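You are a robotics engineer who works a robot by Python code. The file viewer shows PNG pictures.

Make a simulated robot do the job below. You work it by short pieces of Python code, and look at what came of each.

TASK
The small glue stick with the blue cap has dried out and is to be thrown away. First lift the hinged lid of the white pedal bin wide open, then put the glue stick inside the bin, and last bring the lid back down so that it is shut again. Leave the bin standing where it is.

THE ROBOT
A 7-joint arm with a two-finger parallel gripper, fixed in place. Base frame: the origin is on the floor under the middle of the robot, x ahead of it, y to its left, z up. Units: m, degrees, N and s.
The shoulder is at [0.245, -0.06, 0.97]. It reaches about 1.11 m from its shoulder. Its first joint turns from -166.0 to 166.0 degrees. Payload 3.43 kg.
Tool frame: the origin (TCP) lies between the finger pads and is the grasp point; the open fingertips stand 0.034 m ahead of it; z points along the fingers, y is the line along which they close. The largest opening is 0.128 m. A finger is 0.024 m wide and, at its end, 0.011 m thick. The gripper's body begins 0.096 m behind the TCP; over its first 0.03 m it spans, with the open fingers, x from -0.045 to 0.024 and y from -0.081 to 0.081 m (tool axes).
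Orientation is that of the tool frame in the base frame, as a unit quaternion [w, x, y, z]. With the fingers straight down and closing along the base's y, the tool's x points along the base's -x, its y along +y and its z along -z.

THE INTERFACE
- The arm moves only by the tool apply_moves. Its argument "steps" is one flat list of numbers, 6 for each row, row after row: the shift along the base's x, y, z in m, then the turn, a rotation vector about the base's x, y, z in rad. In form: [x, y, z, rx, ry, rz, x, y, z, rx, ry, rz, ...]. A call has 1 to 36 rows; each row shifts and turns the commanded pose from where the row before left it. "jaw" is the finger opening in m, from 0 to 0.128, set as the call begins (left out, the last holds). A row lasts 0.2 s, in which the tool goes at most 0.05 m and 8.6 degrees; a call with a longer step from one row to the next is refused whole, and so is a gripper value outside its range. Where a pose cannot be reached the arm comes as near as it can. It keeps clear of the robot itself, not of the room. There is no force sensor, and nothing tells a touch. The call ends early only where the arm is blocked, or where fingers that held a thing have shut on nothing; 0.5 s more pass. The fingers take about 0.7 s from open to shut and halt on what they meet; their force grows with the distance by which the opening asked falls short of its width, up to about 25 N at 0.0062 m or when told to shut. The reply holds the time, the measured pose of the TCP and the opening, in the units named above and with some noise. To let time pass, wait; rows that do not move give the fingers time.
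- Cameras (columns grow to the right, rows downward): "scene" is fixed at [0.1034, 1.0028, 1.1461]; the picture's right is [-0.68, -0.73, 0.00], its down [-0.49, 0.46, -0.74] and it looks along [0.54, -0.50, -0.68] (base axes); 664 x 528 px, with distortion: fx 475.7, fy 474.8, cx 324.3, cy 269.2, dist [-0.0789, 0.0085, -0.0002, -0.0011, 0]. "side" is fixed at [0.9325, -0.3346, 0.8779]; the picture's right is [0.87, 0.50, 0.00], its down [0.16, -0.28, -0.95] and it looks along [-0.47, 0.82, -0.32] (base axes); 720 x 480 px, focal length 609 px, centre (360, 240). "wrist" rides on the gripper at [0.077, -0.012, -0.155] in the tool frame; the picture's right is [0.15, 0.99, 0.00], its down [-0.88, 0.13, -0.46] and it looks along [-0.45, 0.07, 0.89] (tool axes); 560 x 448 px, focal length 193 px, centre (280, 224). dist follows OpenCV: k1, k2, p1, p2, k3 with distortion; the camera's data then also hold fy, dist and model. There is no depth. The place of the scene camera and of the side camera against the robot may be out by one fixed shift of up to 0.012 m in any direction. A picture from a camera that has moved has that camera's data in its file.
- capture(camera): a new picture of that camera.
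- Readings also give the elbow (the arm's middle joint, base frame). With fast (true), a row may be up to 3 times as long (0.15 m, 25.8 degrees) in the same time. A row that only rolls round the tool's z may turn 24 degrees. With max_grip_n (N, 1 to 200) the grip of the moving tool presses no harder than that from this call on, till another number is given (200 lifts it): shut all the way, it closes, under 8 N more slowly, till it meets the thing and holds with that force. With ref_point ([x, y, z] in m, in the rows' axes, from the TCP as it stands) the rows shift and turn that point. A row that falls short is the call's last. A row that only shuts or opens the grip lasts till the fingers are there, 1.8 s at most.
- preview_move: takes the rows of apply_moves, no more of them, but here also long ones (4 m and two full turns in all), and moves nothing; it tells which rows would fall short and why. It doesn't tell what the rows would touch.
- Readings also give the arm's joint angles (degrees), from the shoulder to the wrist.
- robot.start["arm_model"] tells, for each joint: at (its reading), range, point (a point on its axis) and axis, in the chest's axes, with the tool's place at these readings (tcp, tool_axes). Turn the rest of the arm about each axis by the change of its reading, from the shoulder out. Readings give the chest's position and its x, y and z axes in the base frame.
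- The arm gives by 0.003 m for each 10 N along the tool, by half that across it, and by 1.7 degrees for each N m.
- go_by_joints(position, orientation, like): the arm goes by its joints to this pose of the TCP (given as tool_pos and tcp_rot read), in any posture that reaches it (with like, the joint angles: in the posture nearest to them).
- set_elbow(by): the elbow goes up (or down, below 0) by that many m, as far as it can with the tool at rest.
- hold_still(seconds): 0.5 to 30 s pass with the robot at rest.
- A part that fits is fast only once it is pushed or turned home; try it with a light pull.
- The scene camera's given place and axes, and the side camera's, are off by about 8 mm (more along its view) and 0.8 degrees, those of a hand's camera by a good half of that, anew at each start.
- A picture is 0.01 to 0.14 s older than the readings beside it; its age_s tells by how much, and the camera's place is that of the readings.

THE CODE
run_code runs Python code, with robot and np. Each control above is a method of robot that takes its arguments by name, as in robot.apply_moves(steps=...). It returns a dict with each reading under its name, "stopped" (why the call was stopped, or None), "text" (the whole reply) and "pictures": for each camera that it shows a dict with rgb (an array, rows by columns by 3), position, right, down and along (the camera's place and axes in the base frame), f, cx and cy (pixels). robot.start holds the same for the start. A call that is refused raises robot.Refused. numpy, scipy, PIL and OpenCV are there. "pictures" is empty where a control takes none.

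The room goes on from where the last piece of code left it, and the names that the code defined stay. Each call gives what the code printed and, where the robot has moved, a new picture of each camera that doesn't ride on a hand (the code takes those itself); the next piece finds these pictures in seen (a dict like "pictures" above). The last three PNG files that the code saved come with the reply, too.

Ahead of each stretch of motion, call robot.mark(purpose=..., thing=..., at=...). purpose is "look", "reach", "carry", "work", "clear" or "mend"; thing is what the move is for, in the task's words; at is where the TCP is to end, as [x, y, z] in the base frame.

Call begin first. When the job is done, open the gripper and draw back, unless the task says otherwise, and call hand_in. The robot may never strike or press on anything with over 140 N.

Request:
begin()

```text
The code runs in /workdir/runs/start0.
time: 0.0
tool_pos: [0.6517, 0.1494, 0.7744]
tcp_rot: [0.0, 0.0, 1.0, 0.0]
finger_gap: 0.128
joint angles: [-24.8, 23.5, 4.2, 128.8, 2.3, 27.1, 27.6]
elbow: [0.4456, 0.0354, 1.3711]
chest position: [0.2587, 0.0002, 0.9669]
chest axes: [[0.9999, 0.0001, -0.0137], [-0.0001, 1.0, 0.0], [0.0137, 0.0, 0.9999]]
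at 0 s; pictures: scene, side
```

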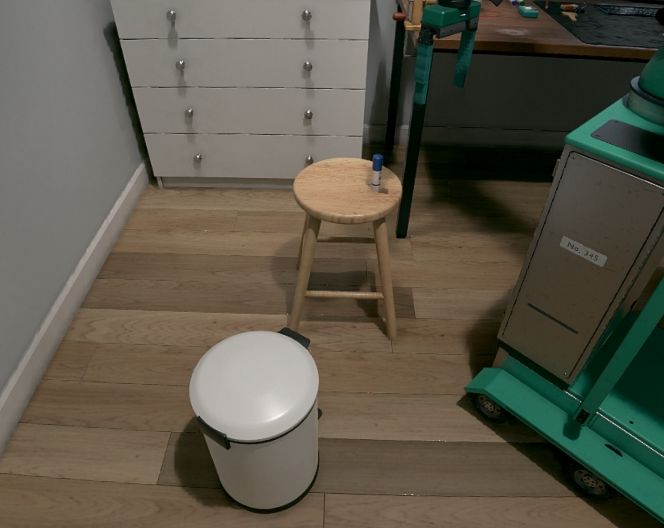

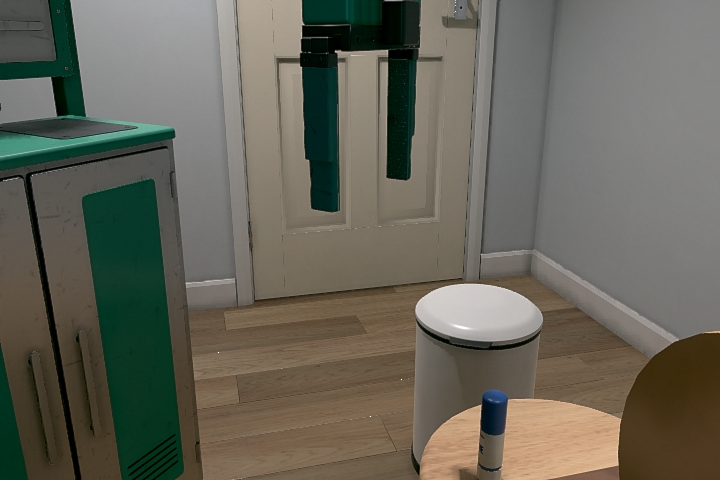

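```python
import cv2, os
from PIL import Image
print(robot.start.keys())
print(robot.start['text'])
print(robot.start['arm_model'])
P={}
for c in ['scene','side','wrist']:
    r=robot.capture(camera=c)
    p=r['pictures'][c]; P[c]=p
    print(c,{k:v for k,v in p.items() if k!='rgb'})
def crop(p,box,s,name):
    im=Image.fromarray(p['rgb']).crop(box); im=im.resize((int(im.width*s),int(im.height*s)),Image.LANCZOS); im.save(name)
crop(P['scene'],(170,300,350,528),5,'a.png')
crop(P['side'],(390,260,630,480),4.5,'b.png')
crop(P['wrist'],(0,0,560,448),2,'c.png')
```

```text
dict_keys(['stopped', 'text', 'time', 'tool_pos', 'tcp_rot', 'finger_gap', 'joint angles', 'elbow', 'chest position', 'chest axes', 'pictures', 'arm_model'])
time: 0.0
tool_pos: [0.6517, 0.1494, 0.7744]
tcp_rot: [0.0, 0.0, 1.0, 0.0]
finger_gap: 0.128
joint angles: [-24.8, 23.5, 4.2, 128.8, 2.3, 27.1, 27.6]
elbow: [0.4456, 0.0354, 1.3711]
chest position: [0.2587, 0.0002, 0.9669]
chest axes: [[0.9999, 0.0001, -0.0137], [-0.0001, 1.0, 0.0], [0.0137, 0.0, 0.9999]]
{'at': [-24.83, 23.49, 4.2, 128.75, 2.28, 27.14, 27.61], 'range': [[-164.0, 164.0], [-84.0, 118.0], [-147.0, 147.0], [2.0, 147.0], [-84.0, 84.0], [-115.0, 115.0], [-172.0, 172.0]], 'point': [[-0.0113, -0.06, -0.1465], [-0.0134, -0.06, 0.0035], [0.0344, -0.0371, 0.1295], [0.1791, 0.035, 0.4077], [0.3413, 0.1304, 0.1481], [0.3782, 0.1487, 0.0723], [0.38, 0.1487, 0.0023]], 'axis': [[0.0137, 0.0, -0.9999], [-0.42, 0.9075, -0.0058], [0.3492, 0.1674, 0.922], [-0.4802, 0.8769, 0.0226], [-0.776, -0.4126, -0.477], [-0.4635, 0.886, -0.0123], [0.0266, 0.0, -0.9996]], 'slides': [False, False, False, False, False, False, False], 'tcp': [0.3849, 0.1487, -0.1786], 'tool_axes': [[-0.9996, -0.0002, -0.0266], [-0.0002, 1.0, 0.0], [0.0266, 0.0, -0.9996]]}
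scene {'position': array([0.1034, 1.0028, 1.1461]), 'right': array([-0.6803, -0.7329,  0.    ]), 'down': array([-0.4948,  0.4593, -0.7378]), 'along': array([ 0.5407, -0.5019, -0.6751]), 'f': 475.7, 'cx': 324.3, 'cy': 269.2, 'fy': 474.8, 'dist': array([-0.0789,  0.0085, -0.0002, -0.0011,  0.    ]), 'model': 'radial', 'age_s': 0.049}
side {'position': array([ 0.9325, -0.3346,  0.8779]), 'right': array([0.8669, 0.4985, 0.    ]), 'down': array([ 0.159 , -0.2764, -0.9478]), 'along': array([-0.4725,  0.8216, -0.3189]), 'f': 609.2, 'cx': 360.0, 'cy': 240.0, 'age_s': 0.025}
wrist {'position': array([0.5739, 0.1382, 0.9298]), 'right': array([-1.450e-01,  9.895e-01,  7.000e-04]), 'down': array([0.8815, 0.1288, 0.4543]), 'along': array([ 0.4494,  0.0665, -0.8908]), 'f': 193.3, 'cx': 280.0, 'cy': 224.0, 'age_s': 0.046}
at 0 s; pictures: a.png, b.png, c.png
```

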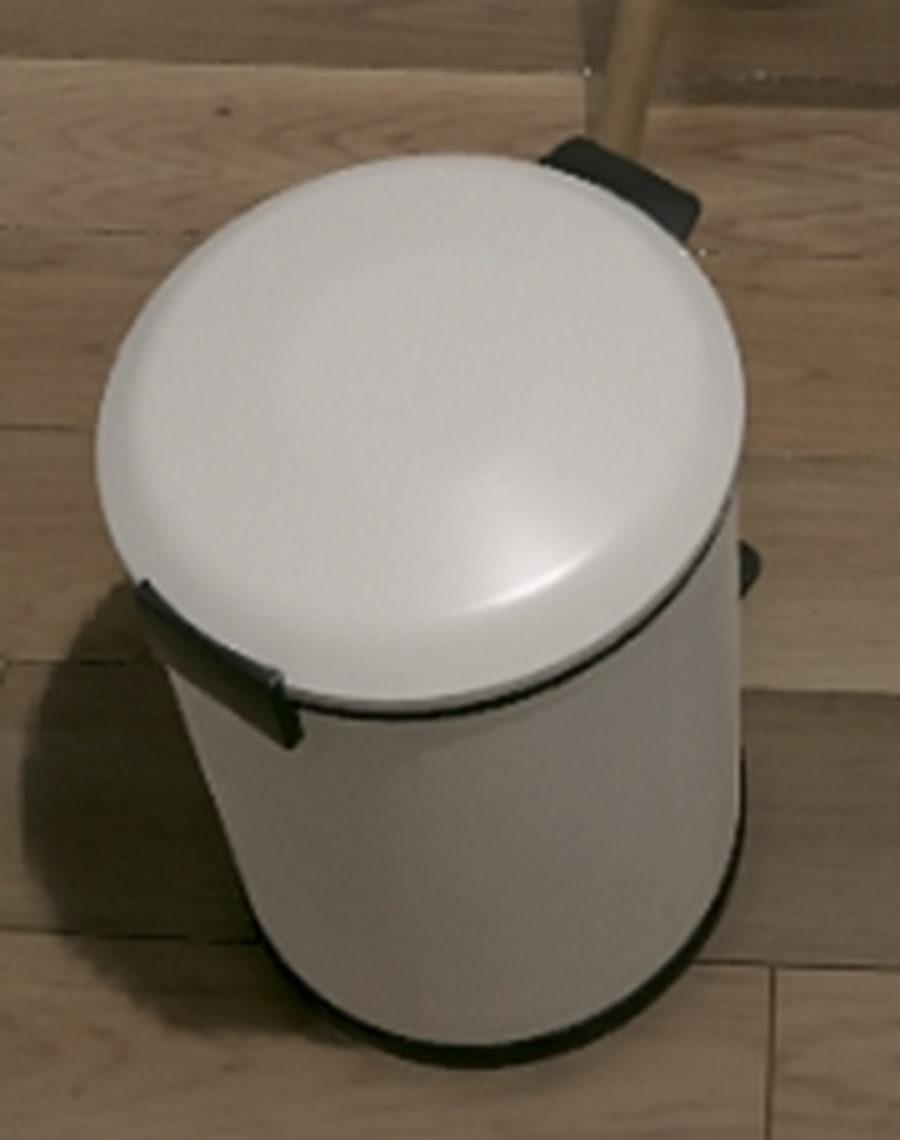

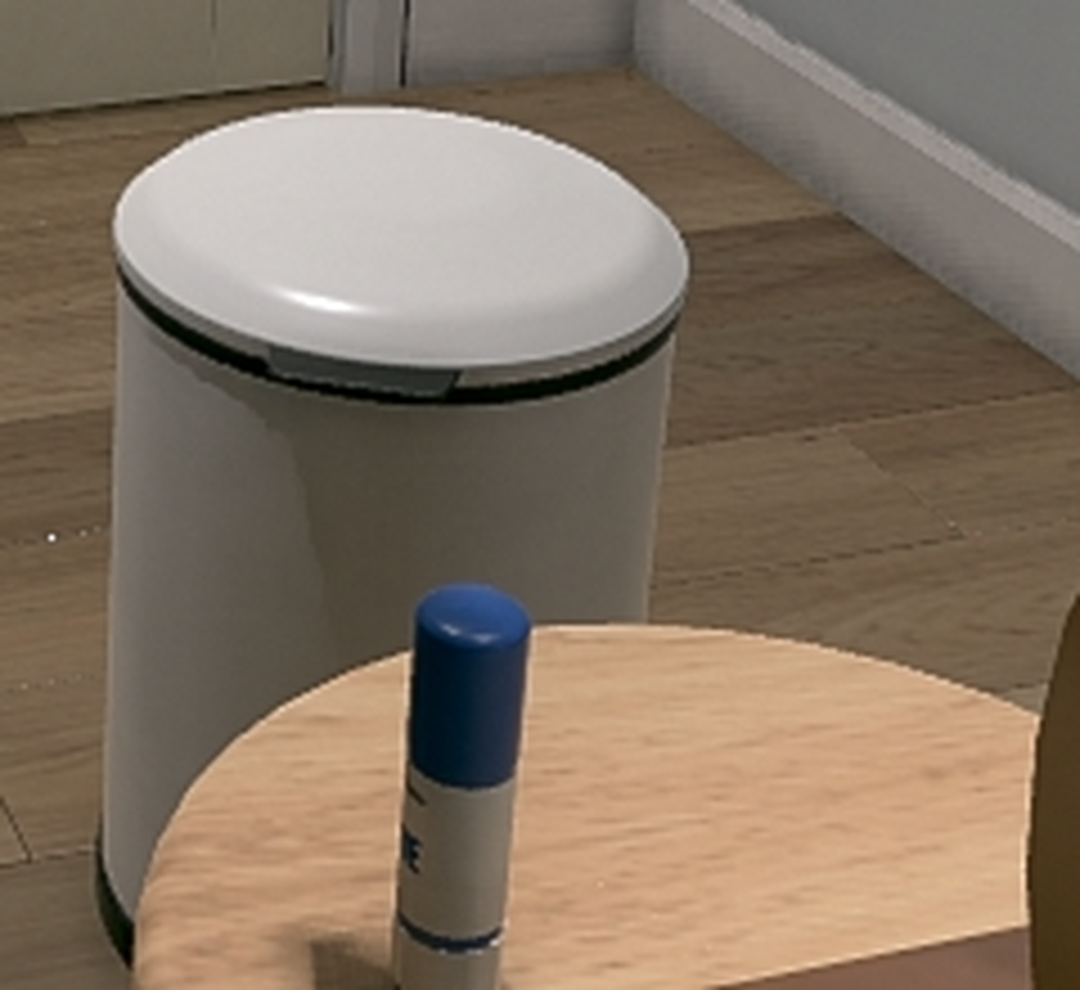

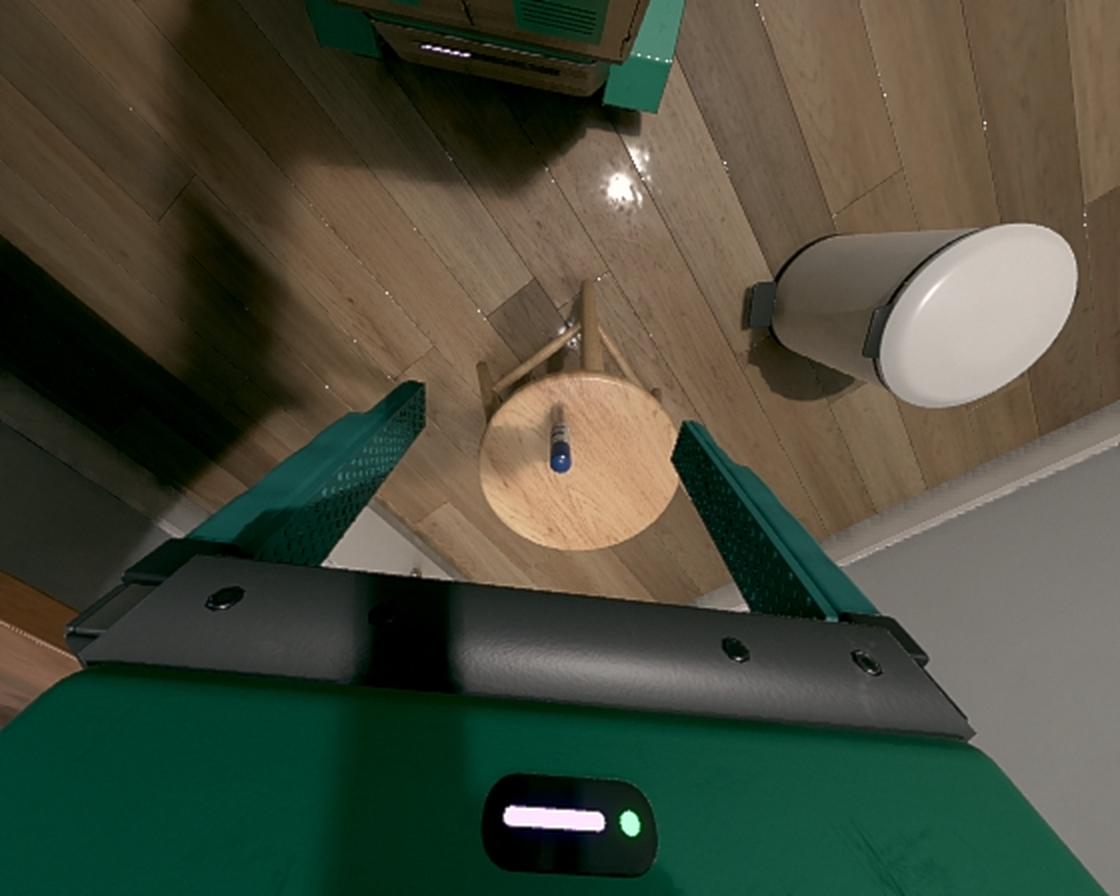

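```python
from scipy.optimize import least_squares
from scipy.spatial.transform import Rotation as Rot
def ray(p,u,v):
    f=p['f']; fy=p.get('fy',f)
    if 'dist' in p:
        K=np.array([[f,0,p['cx']],[0,fy,p['cy']],[0,0,1]])
        x,y=cv2.undistortPoints(np.array([[[u,v]]],float),K,np.array(p['dist'],float))[0,0]
    else: x=(u-p['cx'])/f; y=(v-p['cy'])/fy
    d=x*p['right']+y*p['down']+p['along']; return np.array(p['position']),d/np.linalg.norm(d)
def proj(p,X):
    X=np.atleast_2d(X)-p['position']; z=X@p['along']; x=X@p['right']/z; y=X@p['down']/z
    if 'dist' in p:
        k1,k2,p1,p2,k3=p['dist']; r2=x*x+y*y; s=1+k1*r2+k2*r2**2+k3*r2**3
        x,y=x*s+2*p1*x*y+p2*(r2+2*x*x), y*s+p1*(r2+2*y*y)+2*p2*x*y
    return np.stack([x*p['f']+p['cx'],y*p.get('fy',p['f'])+p['cy']],1)
def tri(obs):
    A=np.zeros((3,3));b=np.zeros(3);R=[]
    for p,u,v in obs:
        o,d=ray(p,u,v);M=np.eye(3)-np.outer(d,d);A+=M;b+=M@o;R.append((o,M))
    X=np.linalg.solve(A,b);return X.round(4),[round(float(np.linalg.norm(M@(X-o))),4) for o,M in R]
def onz(p,u,v,z):
    o,d=ray(p,u,v);return (o+d*(z-o[2])/d[2]).round(4)
sc=lambda u,v:(P['scene'],170+u/5-.5,300+v/5-.5)
sd=lambda u,v:(P['side'],390+u/4.5-.5,260+v/4.5-.5)
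wr=lambda u,v:(P['wrist'],u/2-.5,v/2-.5)
print('tab corner +x',tri([sc(575,137),sd(447,396),wr(864,354)]))
print('tab corner -x',tri([sc(703,200),sd(268,374),wr(877,306)]))
print('tab root +x',tri([sc(540,162),sd(460,371),wr(878,358)]))
print('tab root -x',tri([sc(685,240),sd(272,347),wr(891,305)]))
print('glue top',tri([(P['scene'],378,156),sd(473,610),wr(561,463)]))
crop(P['scene'],(340,135,420,215),10,'a.png')
crop(P['wrist'],(360,95,550,220),6,'b.png')
crop(P['wrist'],(230,170,350,290),8,'c.png')
```

```text
tab corner +x (array([0.6502, 0.6059, 0.3571]), [0.0064, 0.0025, 0.0087])
tab corner -x (array([0.5843, 0.5884, 0.3584]), [0.0078, 0.0017, 0.0083])
tab root +x (array([0.65  , 0.6267, 0.3586]), [0.0051, 0.0012, 0.0059])
tab root -x (array([0.5776, 0.6079, 0.3579]), [0.0045, 0.0014, 0.0059])
glue top (array([0.7912, 0.1718, 0.5488]), [0.0072, 0.0002, 0.0071])
at 0 s; pictures: a.png, b.png, c.png
```

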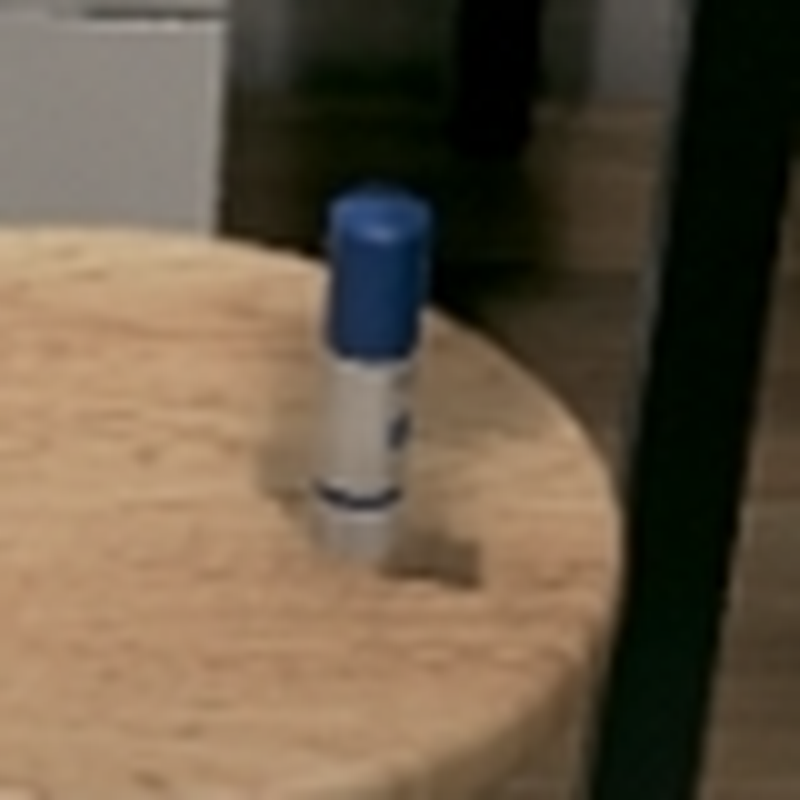

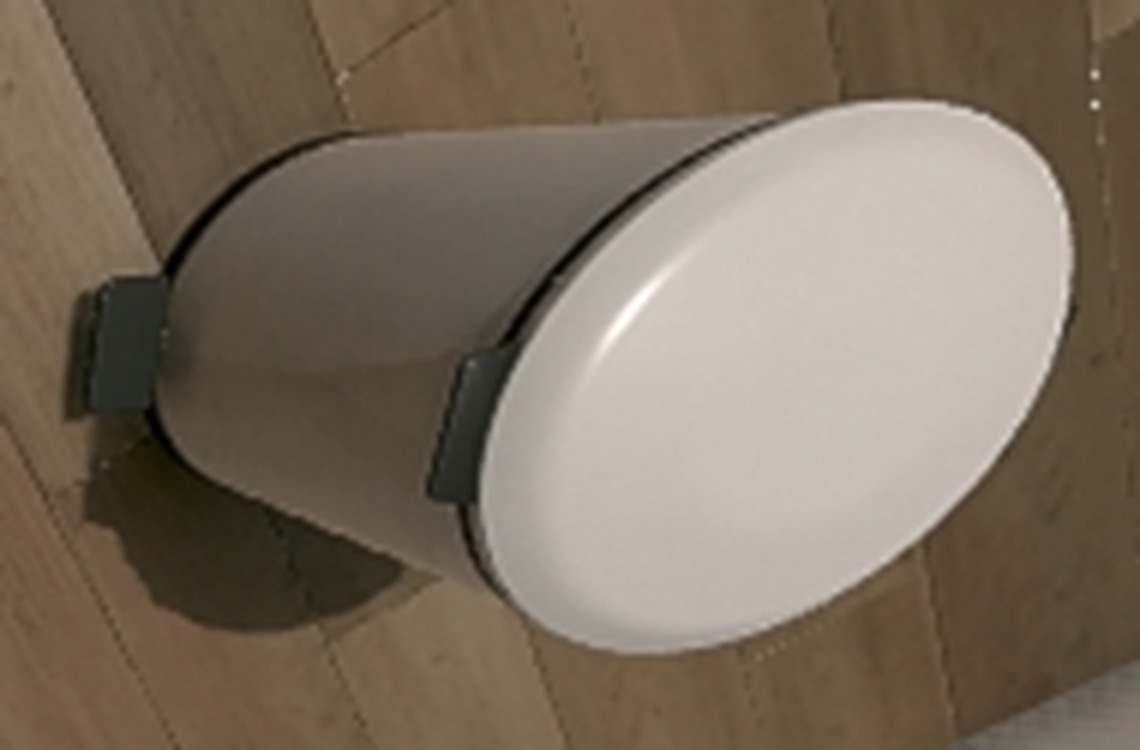

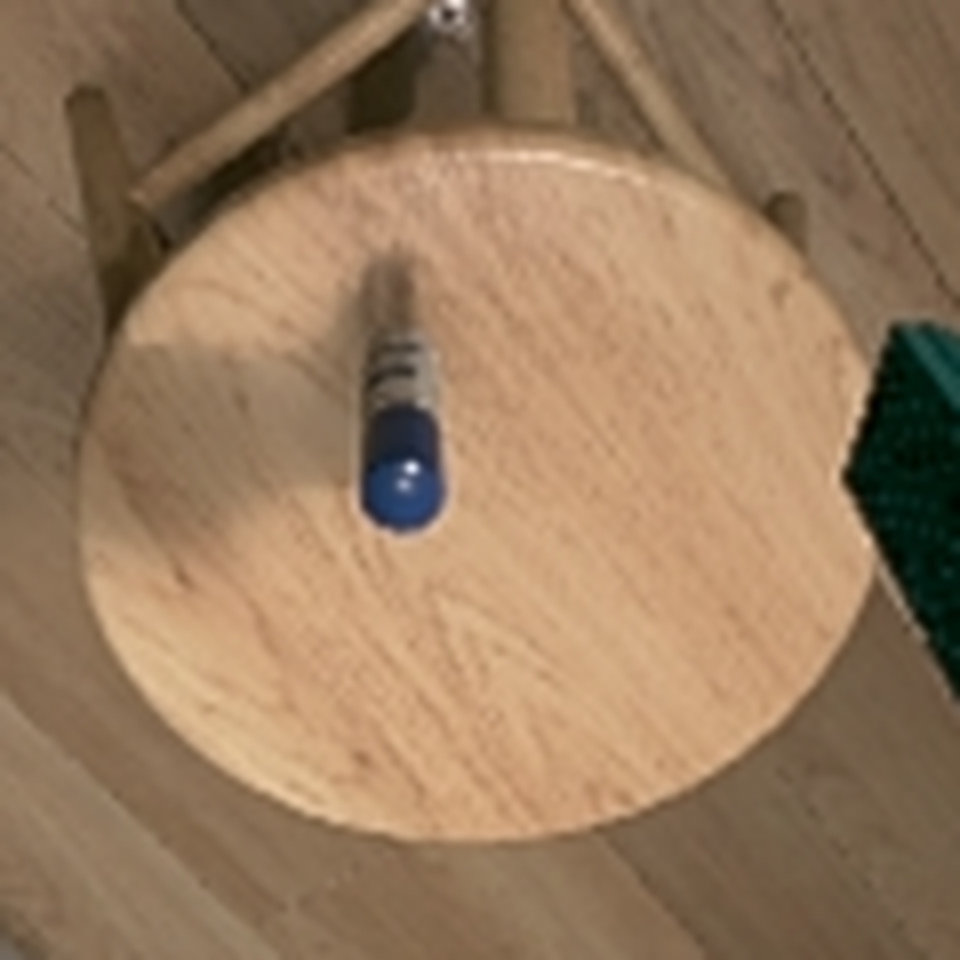

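```python
def crop2(p,box,s,name,pts=None,gain=1):
    a=np.clip(p['rgb'].astype(float)*gain,0,255).astype(np.uint8)
    im=Image.fromarray(a).crop(box); im=np.array(im.resize((int(im.width*s),int(im.height*s)),Image.LANCZOS))
    if pts is not None:
        for u,v in proj(p,np.array(pts)):
            if abs(u)<5000 and abs(v)<5000: cv2.circle(im,(int(round((u+.5-box[0])*s)),int(round((v+.5-box[1])*s))),2,(255,0,0),-1)
    Image.fromarray(im).save(name)
T=np.array(robot.start['tool_pos'])
tips=[T+np.array([a,b,-.034]) for a in(-.012,.012) for b in (-.075,-.064,.064,.075)]
crop2(P['scene'],(395,0,495,115),8,'a.png',tips,2)
crop2(P['side'],(285,0,435,225),5,'b.png',tips,2)
crop2(P['wrist'],(150,160,410,320),4,'c.png',tips,1.5)
```

```text
at 0 s; pictures: a.png, b.png, c.png
```

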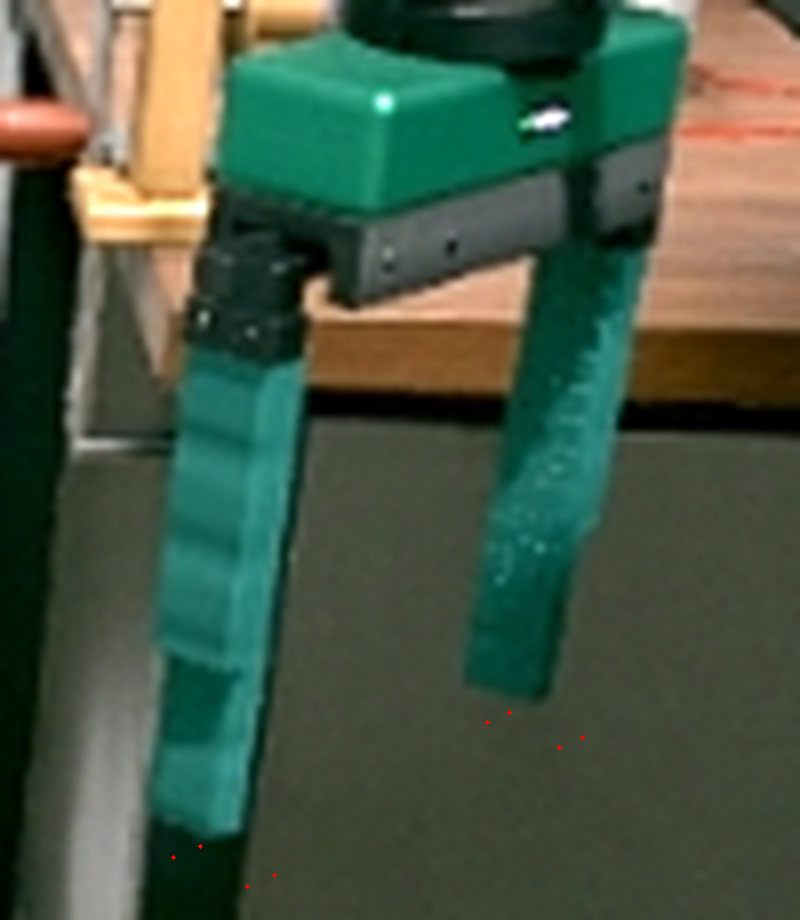

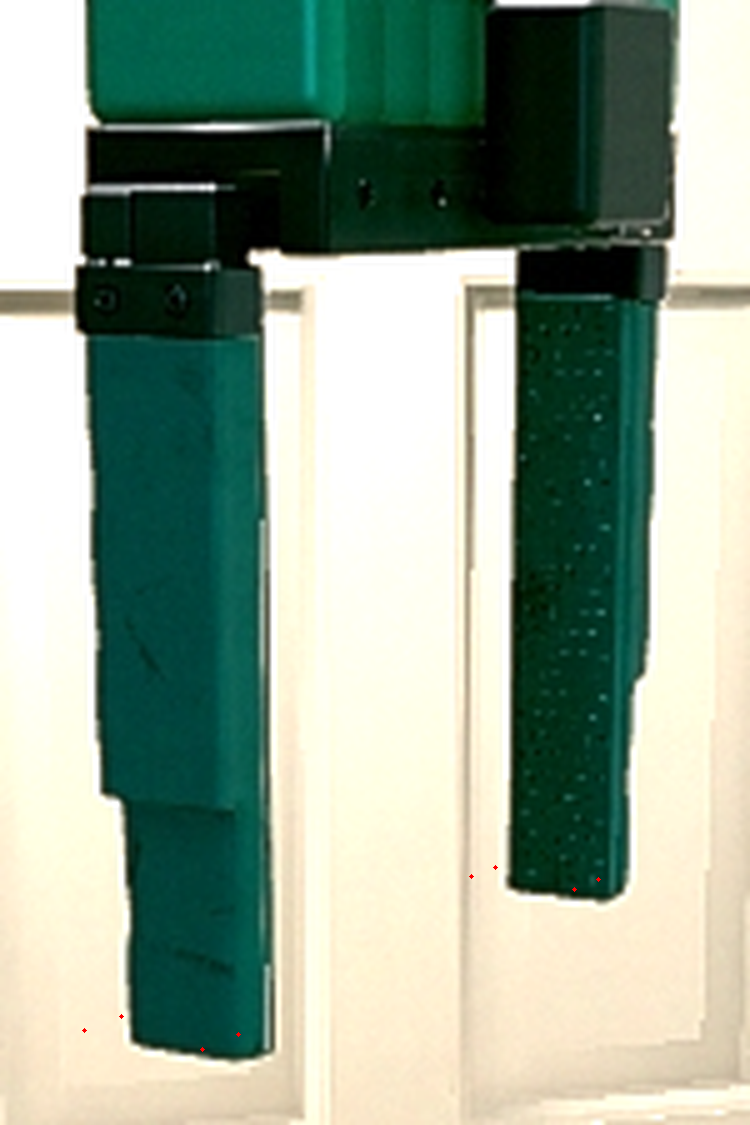

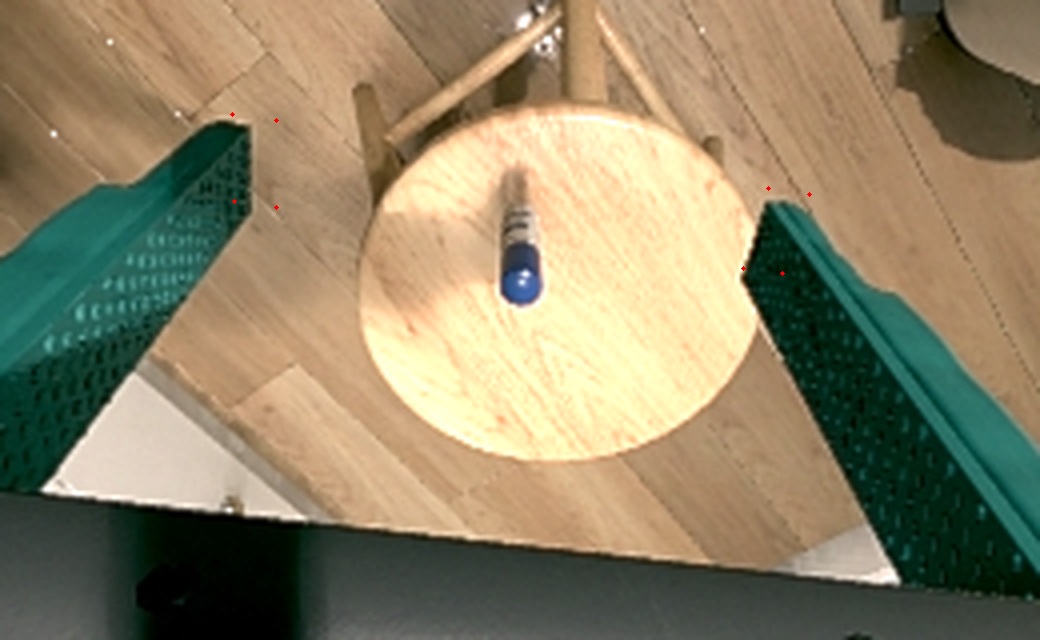

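```python
def Z(box,s): return lambda u,v:(box[0]+u/s-.5,box[1]+v/s-.5)
def q2R(q): return Rot.from_quat([q[1],q[2],q[3],q[0]]).as_matrix()
def corr(p,e):
    # e: shift (cam axes) and small rotation (cam axes)
    A=np.stack([p['right'],p['down'],p['along']],1); B=A@Rot.from_rotvec(e[3:]).as_matrix()
    q=dict(p); q['position']=p['position']+A@e[:3]; q['right'],q['down'],q['along']=B.T; return q
za=Z((395,0),8); zb=Z((285,0),5); zc=Z((150,160),4)
tp=lambda x,y:T+np.array([x,y,-.034])
known=[('scene',P['scene'],tp(-.012,.064),za(243,828)),('scene',P['scene'],tp(.012,-.064),za(464,683)),('scene',P['scene'],tp(-.012,-.064),za(535,704)),
('side',P['side'],tp(.012,-.064),zb(273,1049)),('side',P['side'],tp(-.012,.064),zb(508,886)),('side',P['side'],tp(.012,.064),zb(610,899)),
('wrist',P['wrist'],tp(-.012,-.064),zc(250,125)),('wrist',P['wrist'],tp(.012,-.064),zc(251,209)),('wrist',P['wrist'],tp(-.012,.064),zc(766,202)),('wrist',P['wrist'],tp(.012,.064),zc(742,279))]
s5=Z((170,300),5); d4=Z((390,260),4.5); w6=Z((360,95),6); w8=Z((230,170),8); s10=Z((340,135),10)
pts={'tc+':[('scene',P['scene'],s5(574,133)),('side',P['side'],d4(448,392)),('wrist',P['wrist'],w6(428,495))],
'tc-':[('scene',P['scene'],s5(707,198)),('side',P['side'],d4(266,369)),('wrist',P['wrist'],w6(467,355))],
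'tr+':[('scene',P['scene'],s5(540,162)),('side',P['side'],d4(460,371)),('wrist',P['wrist'],w6(476,503))],
'tr-':[('scene',P['scene'],s5(685,240)),('side',P['side'],d4(272,347)),('wrist',P['wrist'],w6(517,343))],
'glue':[('scene',P['scene'],s10(380,212)),('side',P['side'],d4(474,612)),('wrist',P['wrist'],w8(404,492))]}
# circles: lid outline; bin foot; stool top
circ={'lid':[('scene',P['scene'],[s5(*a) for a in [(97,460),(105,520),(130,575),(110,385),(150,310),(745,400),(735,335),(712,280),(735,470)]]),
 ('side',P['side'],[d4(*a) for a in [(114,232),(690,268),(150,292),(210,328),(520,363),(600,345),(660,312)]]),
 ('wrist',P['wrist'],[w6(*a) for a in [(910,100),(1000,120),(650,653),(560,628),(500,555),(760,637),(830,108),(600,243),(700,163)]])],
'foot':[('scene',P['scene'],[s5(*a) for a in [(290,995),(350,1040),(420,1064),(480,1068),(560,1053),(640,1012),(700,950),(735,880)]]),],
'stool':[('side',P['side'],[d4(*a) for a in [(150,880),(200,782),(280,708),(380,660),(560,626),(700,628),(850,652),(1000,700)]]),
 ('wrist',P['wrist'],[w8(*a) for a in [(80,500),(100,610),(170,720),(300,810),(480,842),(650,812),(790,720),(865,600)]]),
 ('scene',P['scene'],[s10(*a) for a in [(20,226),(150,230),(280,250),(470,325),(560,400),(615,490)]]+[(293,187)])]}
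sig={'scene':[.007,.007,.010]+[np.radians(.55)]*3,'side':[.007,.007,.010]+[np.radians(.55)]*3,'wrist':[.003,.003,.004]+[np.radians(.35)]*3}
cams=['scene','side','wrist']
c0={'lid':[.58,.73,.36,.115],'foot':[.58,.73,0,.115],'stool':[.85,.21,.45,.14]}
def BA(verbose=True):
    names=list(pts); cn=list(circ)
    x0=np.concatenate([np.zeros(18)]+[tri([(p,*uv) for c,p,uv in pts[n]])[0] for n in names]+[c0[n] for n in cn])
    ang=np.linspace(0,2*np.pi,721)
    def unpack(x):
        E={c:x[6*i:6*i+6] for i,c in enumerate(cams)}
        X={n:x[18+3*i:21+3*i] for i,n in enumerate(names)}; k=18+3*len(names)
        C={n:x[k+4*i:k+4*i+4] for i,n in enumerate(cn)}; return E,X,C
    def res(x):
        E,X,C=unpack(x); r=[E[c]/sig[c] for c in cams]
        for c,p,W,uv in known: r.append((proj(corr(p,E[c]),W)[0]-uv)/.8)
        for n in names:
            for c,p,uv in pts[n]: r.append((proj(corr(p,E[c]),X[n])[0]-uv)/.7)
        for n in cn:
            cx,cy,cz,R=C[n]; W=np.stack([cx+R*np.cos(ang),cy+R*np.sin(ang),cz+0*ang],1)
            for c,p,uvs in circ[n]:
                U=proj(corr(p,E[c]),W)
                for uv in uvs:
                    i=np.argmin(((U[:-1]-uv)**2).sum(1)); t=U[i+1]-U[i]; t/=np.linalg.norm(t); d=uv-U[i]
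                    r.append([(t[0]*d[1]-t[1]*d[0])/1.0])
        r.append([C['foot'][2]/.002]); r.append((C['foot'][:2]-C['lid'][:2])/.001)
        return np.concatenate(r)
    s=least_squares(res,x0,x_scale=.01,diff_step=None,loss='soft_l1'); E,X,C=unpack(s.x)
    sd_=np.sqrt(np.diag(np.linalg.inv(s.jac.T@s.jac))); _,SX,SC=unpack(sd_)
    if verbose:
        print('rms',np.sqrt((s.fun**2).mean()),'max',np.abs(s.fun).max())
        for c in cams: print(c,E[c][:3].round(4),np.degrees(E[c][3:]).round(2))
        for n in X: print(n,X[n].round(4),SX[n].round(4))
        for n in C: print(n,C[n].round(4),SC[n].round(4))
    return E,X,C
E,X,C=BA()
Q={c:corr(P[c],E[c]) for c in cams}
for z in (.35,.36,.37): print(z,onz(Q['scene'],*s5(143,582),z),onz(Q['scene'],*s5(280,675),z))
print(onz(Q['scene'],*s10(356,545),C['stool'][2]))
```

```text
rms 0.5737765640526891 max 2.1068883508704954
scene [0.0031 0.0008 0.0049] [-0.58  0.45 -0.35]
side [-0.0035 -0.0044 -0.0005] [-0.22 -0.35  0.3 ]
wrist [ 0.0019 -0.0022  0.0084] [ 0.13  0.43 -0.35]
tc+ [0.6418 0.604  0.3552] [0.0029 0.0042 0.0037]
tc- [0.5749 0.5856 0.3567] [0.0029 0.0042 0.0036]
tr+ [0.6396 0.6255 0.3549] [0.0029 0.0044 0.0037]
tr- [0.5671 0.6069 0.3547] [0.0029 0.0042 0.0037]
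glue [0.7822 0.1753 0.5447] [0.0017 0.002  0.002 ]
lid [0.5738 0.7359 0.3544 0.125 ] [0.0033 0.0051 0.0039 0.0011]
foot [5.740e-01 7.360e-01 3.000e-04 1.258e-01] [0.0035 0.0053 0.002  0.0032]
stool [0.8466 0.2134 0.4461 0.1437] [0.0023 0.0026 0.0029 0.0016]
0.35 [0.585  0.8575 0.35  ] [0.5202 0.8412 0.35  ]
0.36 [0.5789 0.8593 0.36  ] [0.5149 0.8432 0.36  ]
0.37 [0.5728 0.861  0.37  ] [0.5097 0.8452 0.37  ]
[0.7811 0.1753 0.4461]
at 0 s; pictures: none, as the robot has not moved
```

```python
from scipy.spatial.transform import Slerp
yaw=np.radians(14.2); uu=np.array([-np.sin(yaw),np.cos(yaw),0]); hh=np.array([np.cos(yaw),np.sin(yaw),0]); zz=np.array([0,0,1.])
Cb=np.array([.5738,.7359,0])
def Rtool(phi):
    p=np.radians(phi); t=np.cos(p)*uu-np.sin(p)*zz; y=np.sin(p)*uu+np.cos(p)*zz
    return np.stack([np.cross(y,t),y,t],1)
def W(u,z,h=0): return Cb+u*uu+z*zz+h*hh
cmd=[np.array(robot.start['tool_pos']),q2R(robot.start['tcp_rot'])]
def rows_of(poses,start=None):
    p0,R0=start or cmd; out=[]
    for p,R in poses:
        out.append(np.r_[p-p0,Rot.from_matrix(R@R0.T).as_rotvec()]); p0,R0=p,R
    return np.array(out)
def prev(poses):
    r=robot.preview_move(steps=rows_of(poses).ravel().tolist()); return r['text']
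Hu,Hz=.127,.352; RT=.272
def lidpt(th,a,n):
    t=np.radians(th); return W(Hu-a*np.cos(t)+n*np.sin(t),Hz+a*np.sin(t)+n*np.cos(t))
def fromL(L,phi,g=.07):
    R=Rtool(phi); return (L-.034*R[:,2]+g/2*R[:,1],R)
def fromU(U,phi,g=.07):
    R=Rtool(phi); return (U-.034*R[:,2]-g/2*R[:,1],R)
ins=fromL(W(-.131,.332),35); pre=(ins[0]-.07*ins[1][:,2],ins[1])
print(ins[0],pre[0])
print(prev([pre,ins,fromL(lidpt(45,RT-.04,-.008),45)]))
for th in (90,100,110):
  for phi in (45,52,60):
    e=fromU(lidpt(th,RT-.015,.025),phi)
    print(th,phi,e[0].round(3),prev([pre,ins,fromL(lidpt(45,RT-.04,-.008),45),e]))
```

```text
[0.60784278 0.60136426 0.38017192] [0.62190886 0.54577564 0.42032227]
every row is in reach
90 45 [0.548 0.836 0.608] every row is in reach
90 52 [0.548 0.836 0.614] every row is in reach
90 60 [0.548 0.837 0.621] every row is in reach
100 45 [0.538 0.879 0.6  ] every row is in reach
100 52 [0.538 0.879 0.606] would fall short: row 4 (row 4: the arm is stretched; short by 0.009 m and 0.0 degrees; no clear posture reaches the last pose from here; it does with the tool turned by [25.0, -11.0, -13.0] degrees about the base axes)
100 60 [0.537 0.88  0.613] would fall short: row 4 (row 4: the arm is stretched; short by 0.028 m and 2.0 degrees; no clear posture reaches the last pose from here)
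110 45 [0.527 0.92  0.584] would fall short: row 4 (row 4: the arm is stretched; short by 0.039 m and 0.0 degrees; no clear posture reaches the last pose from here)
110 52 [0.527 0.92  0.59 ] would fall short: row 4 (row 4: the arm is stretched; short by 0.053 m and 1.0 degrees; no clear posture reaches the last pose from here)
110 60 [0.527 0.921 0.597] would fall short: row 4 (row 4: the arm is stretched; short by 0.068 m and 4.0 degrees; no clear posture reaches the last pose from here)
at 0 s; pictures: scene, side
```

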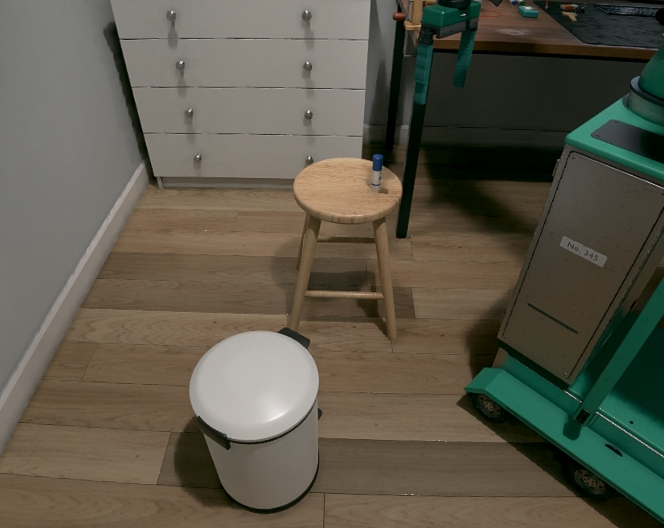

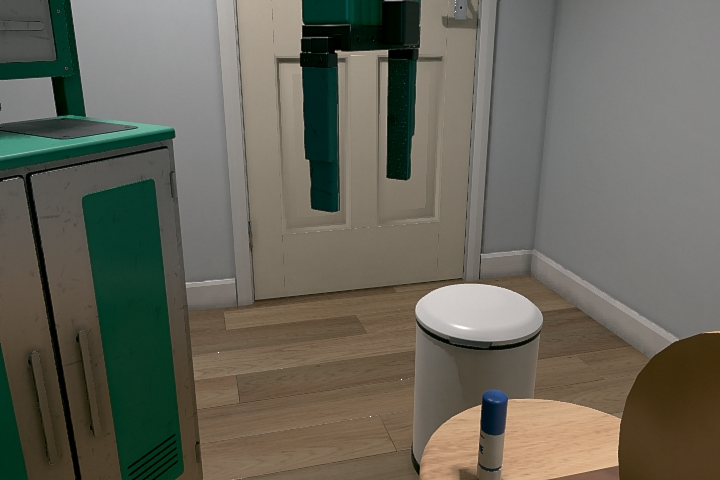

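```python
def timed(dense,vmax=.045,wmax=7.5,ramp=2):
    # resample a dense list of poses into rows, with a soft start and stop
    ps=np.array([p for p,R in dense]); Rs=Rot.from_matrix(np.array([R for p,R in dense]))
    d=np.maximum(np.linalg.norm(np.diff(ps,axis=0),axis=1)/vmax,np.degrees((Rs[1:]*Rs[:-1].inv()).magnitude())/wmax)+1e-9
    s=np.r_[0,np.cumsum(d)]; n=1
    while True:
        i=np.arange(n); w=np.minimum(1,np.minimum(i+1,n-i)/(ramp+1))
        if w.sum()>=s[-1]: break
        n+=1
    t=np.minimum(np.cumsum(w)/w.sum()*s[-1],s[-1]); Ri=Slerp(s,Rs)(t).as_matrix()
    return [(np.array([np.interp(x,s,ps[:,k]) for k in range(3)]),Ri[j]) for j,x in enumerate(t)]
def line(a,b,n=40):
    S=Slerp([0,1],Rot.from_matrix(np.array([a[1],b[1]])))
    return [(a[0]+(b[0]-a[0])*t,S(t).as_matrix()) for t in np.linspace(0,1,n)]
last=robot.start
def go(poses,**k):
    global last
    r=robot.apply_moves(steps=rows_of(poses).ravel().tolist(),**k); last=r
    print(r['text']); print('stopped',r['stopped'],'err',(np.array(r['tool_pos'])-poses[-1][0]).round(4),np.degrees(Rot.from_matrix(q2R(r['tcp_rot'])@poses[-1][1].T).magnitude()).round(2))
    if r['stopped']: cmd[:]=[np.array(r['tool_pos']),q2R(r['tcp_rot'])]
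    else: cmd[:]=list(poses[-1])
    return r
def snap():
    return {c:robot.capture(camera=c)['pictures'][c] for c in cams}
path=timed(line(cmd,pre)); print(len(path),prev(path))
robot.mark(purpose='reach',thing='lid of the white pedal bin',at=ins[0].round(4).tolist())
r1=go(path,jaw=.07)
P1=snap(); Q1={c:corr(P1[c],E[c]) for c in cams}
def tipsof(r):
    p=np.array(r['tool_pos']);R=q2R(r['tcp_rot']);g=r['finger_gap']
    return [p+R@np.array([a,b*g/2,.034]) for a in(-.012,.012) for b in(-1,1)]
ov=list(X.values())+tipsof(r1)+[W(.125*np.cos(a),.3544,.125*np.sin(a)) for a in np.linspace(0,6.28,40)]
crop2(Q1['wrist'],(120,90,440,350),4,'a.png',ov,1.3)
crop2(Q1['scene'],(230,230,390,400),6,'b.png',ov,1.5)
crop2(Q1['side'],(400,220,600,400),5,'c.png',ov,1.5)
```

```text
14 every row is in reach
time: 3.9
tool_pos: [0.6184, 0.5466, 0.4181]
tcp_rot: [-0.058, -0.11, 0.88, 0.458]
finger_gap: 0.0703
joint angles: [-25.5, 92.5, 20.2, 79.4, -33.6, -2.2, 9.9]
elbow: [0.6474, 0.149, 0.9099]
joints allow a turn about the tool's z of: [200.0, -240.0]
chest position: [0.2587, 0.0002, 0.9669]
chest axes: [[0.9999, 0.0001, -0.0138], [-0.0001, 1.0, 0.0], [0.0138, 0.0, 0.9999]]
stopped None err [-0.0035  0.0008 -0.0022] 0.12
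at 4 s; pictures: scene, side, a.png, b.png, c.png
```

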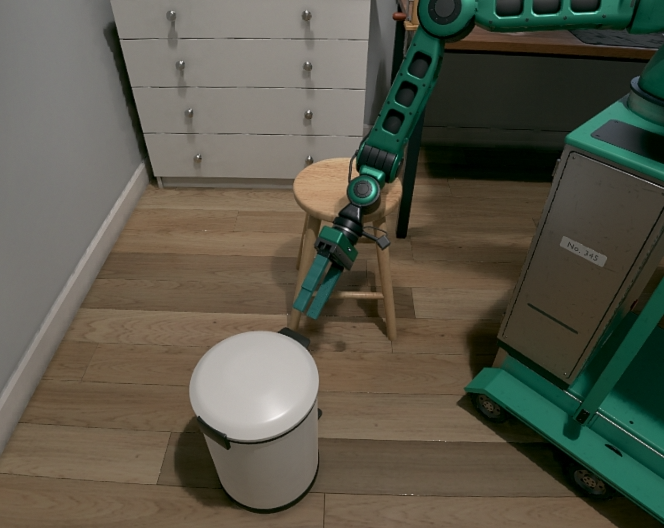

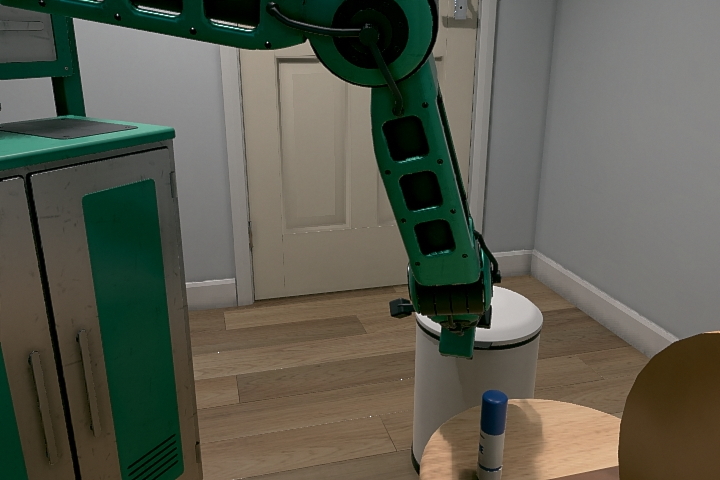

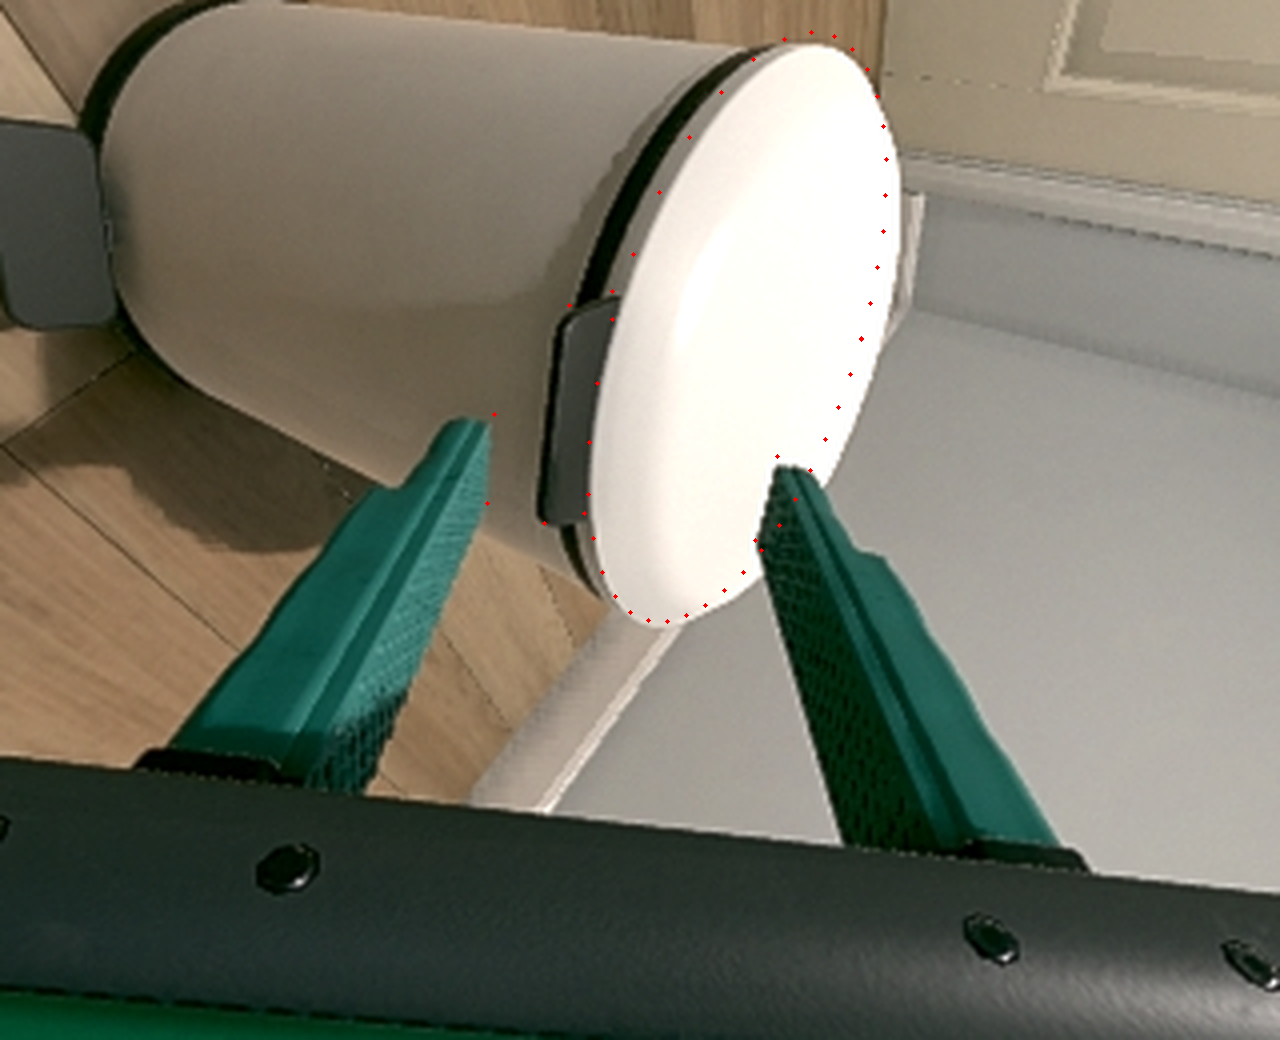

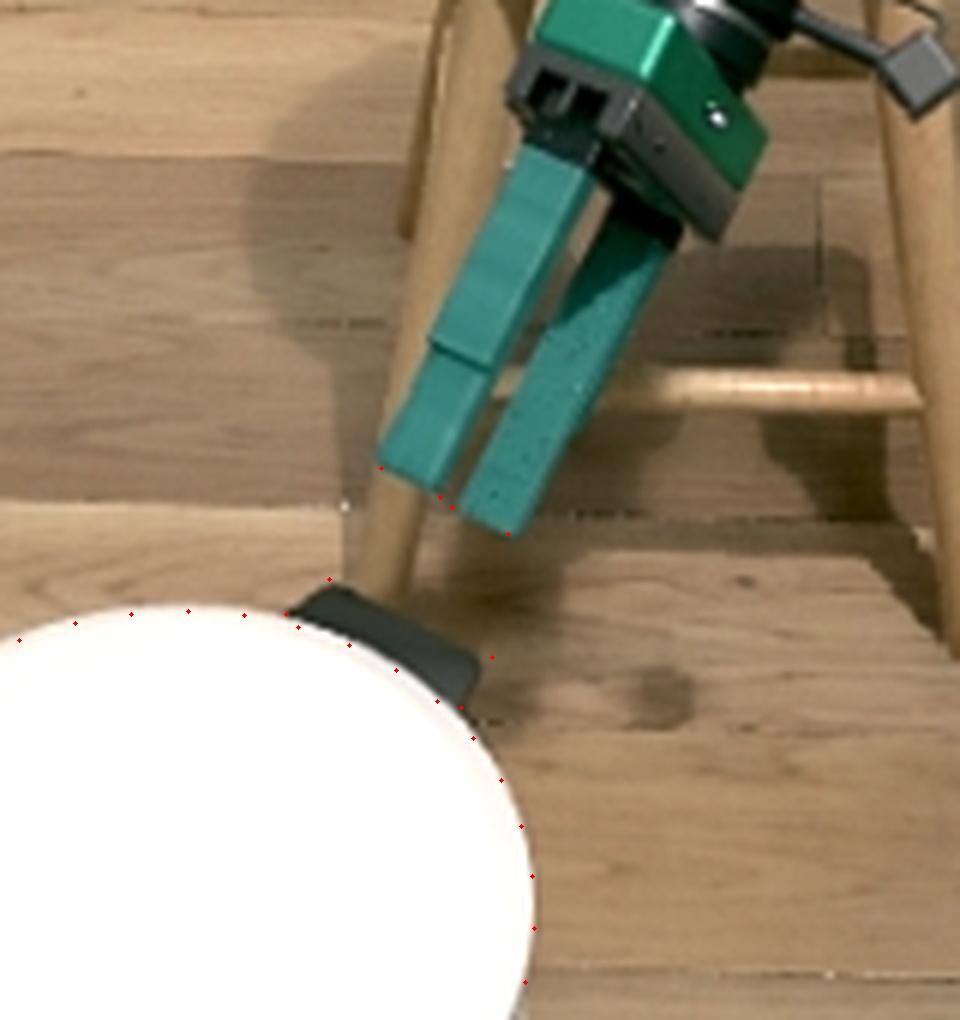

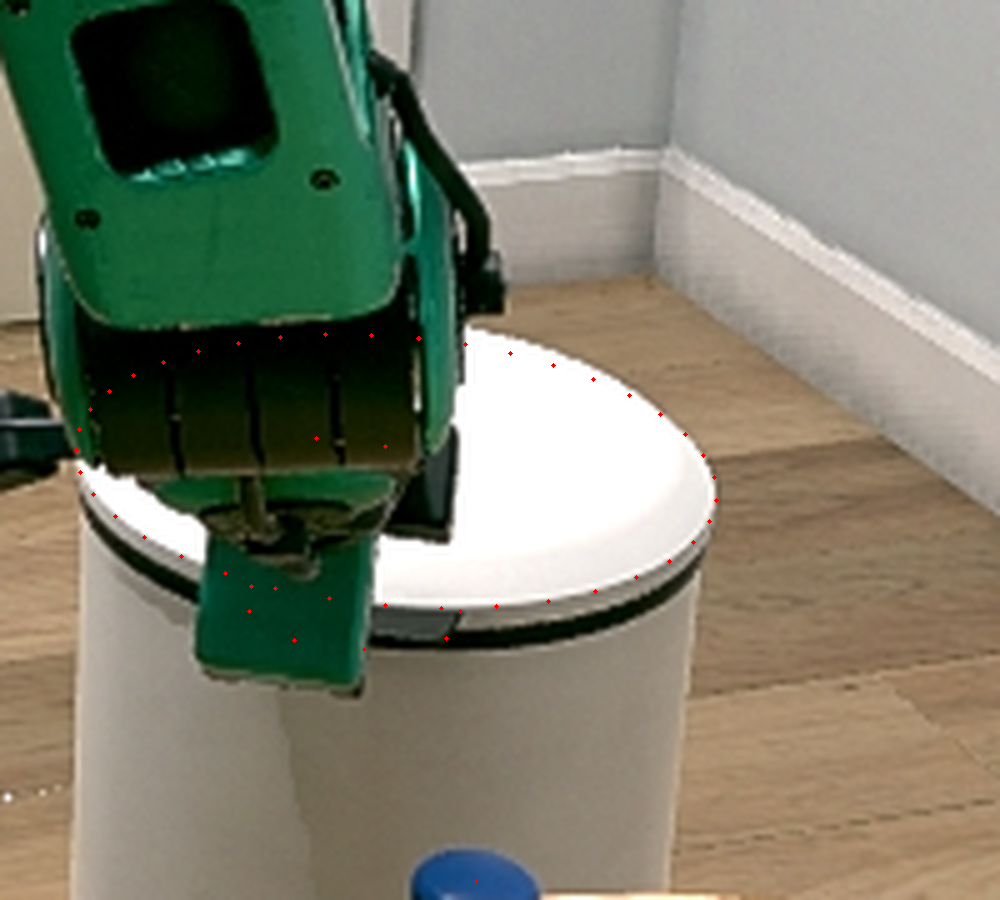

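```python
wa=Z((120,90),4); sb=Z((230,230),6)
t1=tipsof(r1) # (-x,-y),(-x,+y),(+x,-y),(+x,+y)
known+= [('wrist',P1['wrist'],t1[2],wa(491,422)),('wrist',P1['wrist'],t1[0],wa(487,508)),('wrist',P1['wrist'],t1[3],wa(776,465)),('wrist',P1['wrist'],t1[1],wa(757,546)),
('scene',P1['scene'],t1[0],sb(459,512)),('scene',P1['scene'],t1[2],sb(515,539)),('scene',P1['scene'],t1[1],sb(380,466)),('scene',P1['scene'],t1[3],sb(440,494))]
pts['tc+'].append(('wrist',P1['wrist'],wa(544,525))); pts['tc-'].append(('wrist',P1['wrist'],wa(562,314)))
pts['tr+'].append(('wrist',P1['wrist'],wa(589,519))); pts['tr-'].append(('wrist',P1['wrist'],wa(621,297)))
circ['lid'].append(('wrist',P1['wrist'],[wa(*a) for a in [(591,470),(597,390),(612,325),(645,235),(690,148),(740,80),(810,43),(600,570),(625,612),(660,627)]]))
E,X,C=BA()
for k in range(3):
    r=robot.capture(camera='wrist'); print(r['tool_pos'])
Q={c:corr(P[c],E[c]) for c in cams};Q1={c:corr(P1[c],E[c]) for c in cams}
Cb=np.r_[C['lid'][:2],0]
loc=lambda p:np.array([(p-Cb)@uu,p[2],(p-Cb)@hh]).round(4)
for n in X: print(n,loc(X[n]))
zt=np.mean([X[n][2] for n in X if n!='glue'])
print('edge',loc(onz(Q1['wrist'],*wa(552,420),zt)),loc(onz(Q1['scene'],*sb(410,618),zt)))
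for z in (.36,.365,.37): print(z,loc(onz(Q['scene'],*s5(143,582),z)),loc(onz(Q['scene'],*s5(280,675),z)))
crop2(Q1['scene'],(185,400,255,460),14,'a.png',[W(u,z,h) for u in(.125,.133) for z in (.33,.35,.36) for h in(-.035,.035)],1.8)
```

```text
rms 0.6636494761004783 max 2.7445695305434725
scene [0.0019 0.0017 0.0051] [-0.52  0.47 -0.24]
side [-0.0049 -0.0037  0.0004] [-0.14 -0.22  0.32]
wrist [ 0.0018 -0.0036  0.0084] [ 0.02  0.45 -0.18]
tc+ [0.642  0.6046 0.3551] [0.001  0.0016 0.0014]
tc- [0.5764 0.5858 0.356 ] [0.0009 0.0017 0.0016]
tr+ [0.6402 0.6265 0.3561] [0.001  0.0017 0.0014]
tr- [0.5675 0.6083 0.3562] [0.0009 0.0017 0.0015]
glue [0.782  0.1754 0.5449] [0.0015 0.0016 0.0016]
lid [0.5753 0.7364 0.3553 0.1249] [0.0009 0.0017 0.0012 0.0006]
foot [5.756e-01 7.366e-01 3.000e-04 1.256e-01] [0.0014 0.0019 0.002  0.0022]
stool [0.8465 0.2136 0.4466 0.1436] [0.0017 0.0015 0.002  0.0014]
Traceback (most recent call last):
  File "code7", line 11, in <module>
    r=robot.capture(camera='wrist'); print(r['tool_pos'])
                                           ~^^^^^^^^^^^^
KeyError: 'tool_pos'
at 4 s; pictures: none, as the robot has not moved
```

```python
Q={c:corr(P[c],E[c]) for c in cams};Q1={c:corr(P1[c],E[c]) for c in cams}
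Cb=np.r_[C['lid'][:2],0]
loc=lambda p:np.array([(p-Cb)@uu,p[2],(p-Cb)@hh]).round(4)
for n in X: print(n,loc(X[n]))
zt=np.mean([X[n][2] for n in X if n!='glue'])
print('edge',loc(onz(Q1['wrist'],*wa(552,420),zt)),loc(onz(Q1['scene'],*sb(410,618),zt)))
for z in (.36,.365,.37): print(z,loc(onz(Q['scene'],*s5(143,582),z)),loc(onz(Q['scene'],*s5(280,675),z)))
crop2(Q1['scene'],(185,400,255,460),14,'a.png',[W(u,z,h) for u in(.125,.133) for z in (.33,.35,.36) for h in(-.035,.035)],1.8)
print(q2R(r1['tcp_rot']).T@(P1['wrist']['position']-r1['tool_pos']), q2R(robot.start['tcp_rot']).T@(P['wrist']['position']-T))
```

```text
tc+ [-0.1441  0.3551  0.0324]
tc- [-0.1463  0.356  -0.0359]
tr+ [-0.1225  0.3561  0.036 ]
tr- [-0.1223  0.3562 -0.039 ]
glue [-0.5946  0.5449  0.0628]
edge [-0.1469  0.3559 -0.0046] [-0.1453  0.3559 -0.0018]
0.36 [0.1184 0.36   0.0352] [ 0.1186  0.36   -0.0308]
0.365 [0.12   0.365  0.0325] [ 0.1202  0.365  -0.0331]
0.37 [0.1216 0.37   0.0297] [ 0.1218  0.37   -0.0354]
[ 0.07678045 -0.01132855 -0.15530092] [ 0.0778 -0.0112 -0.1554]
at 4 s; pictures: a.png
```

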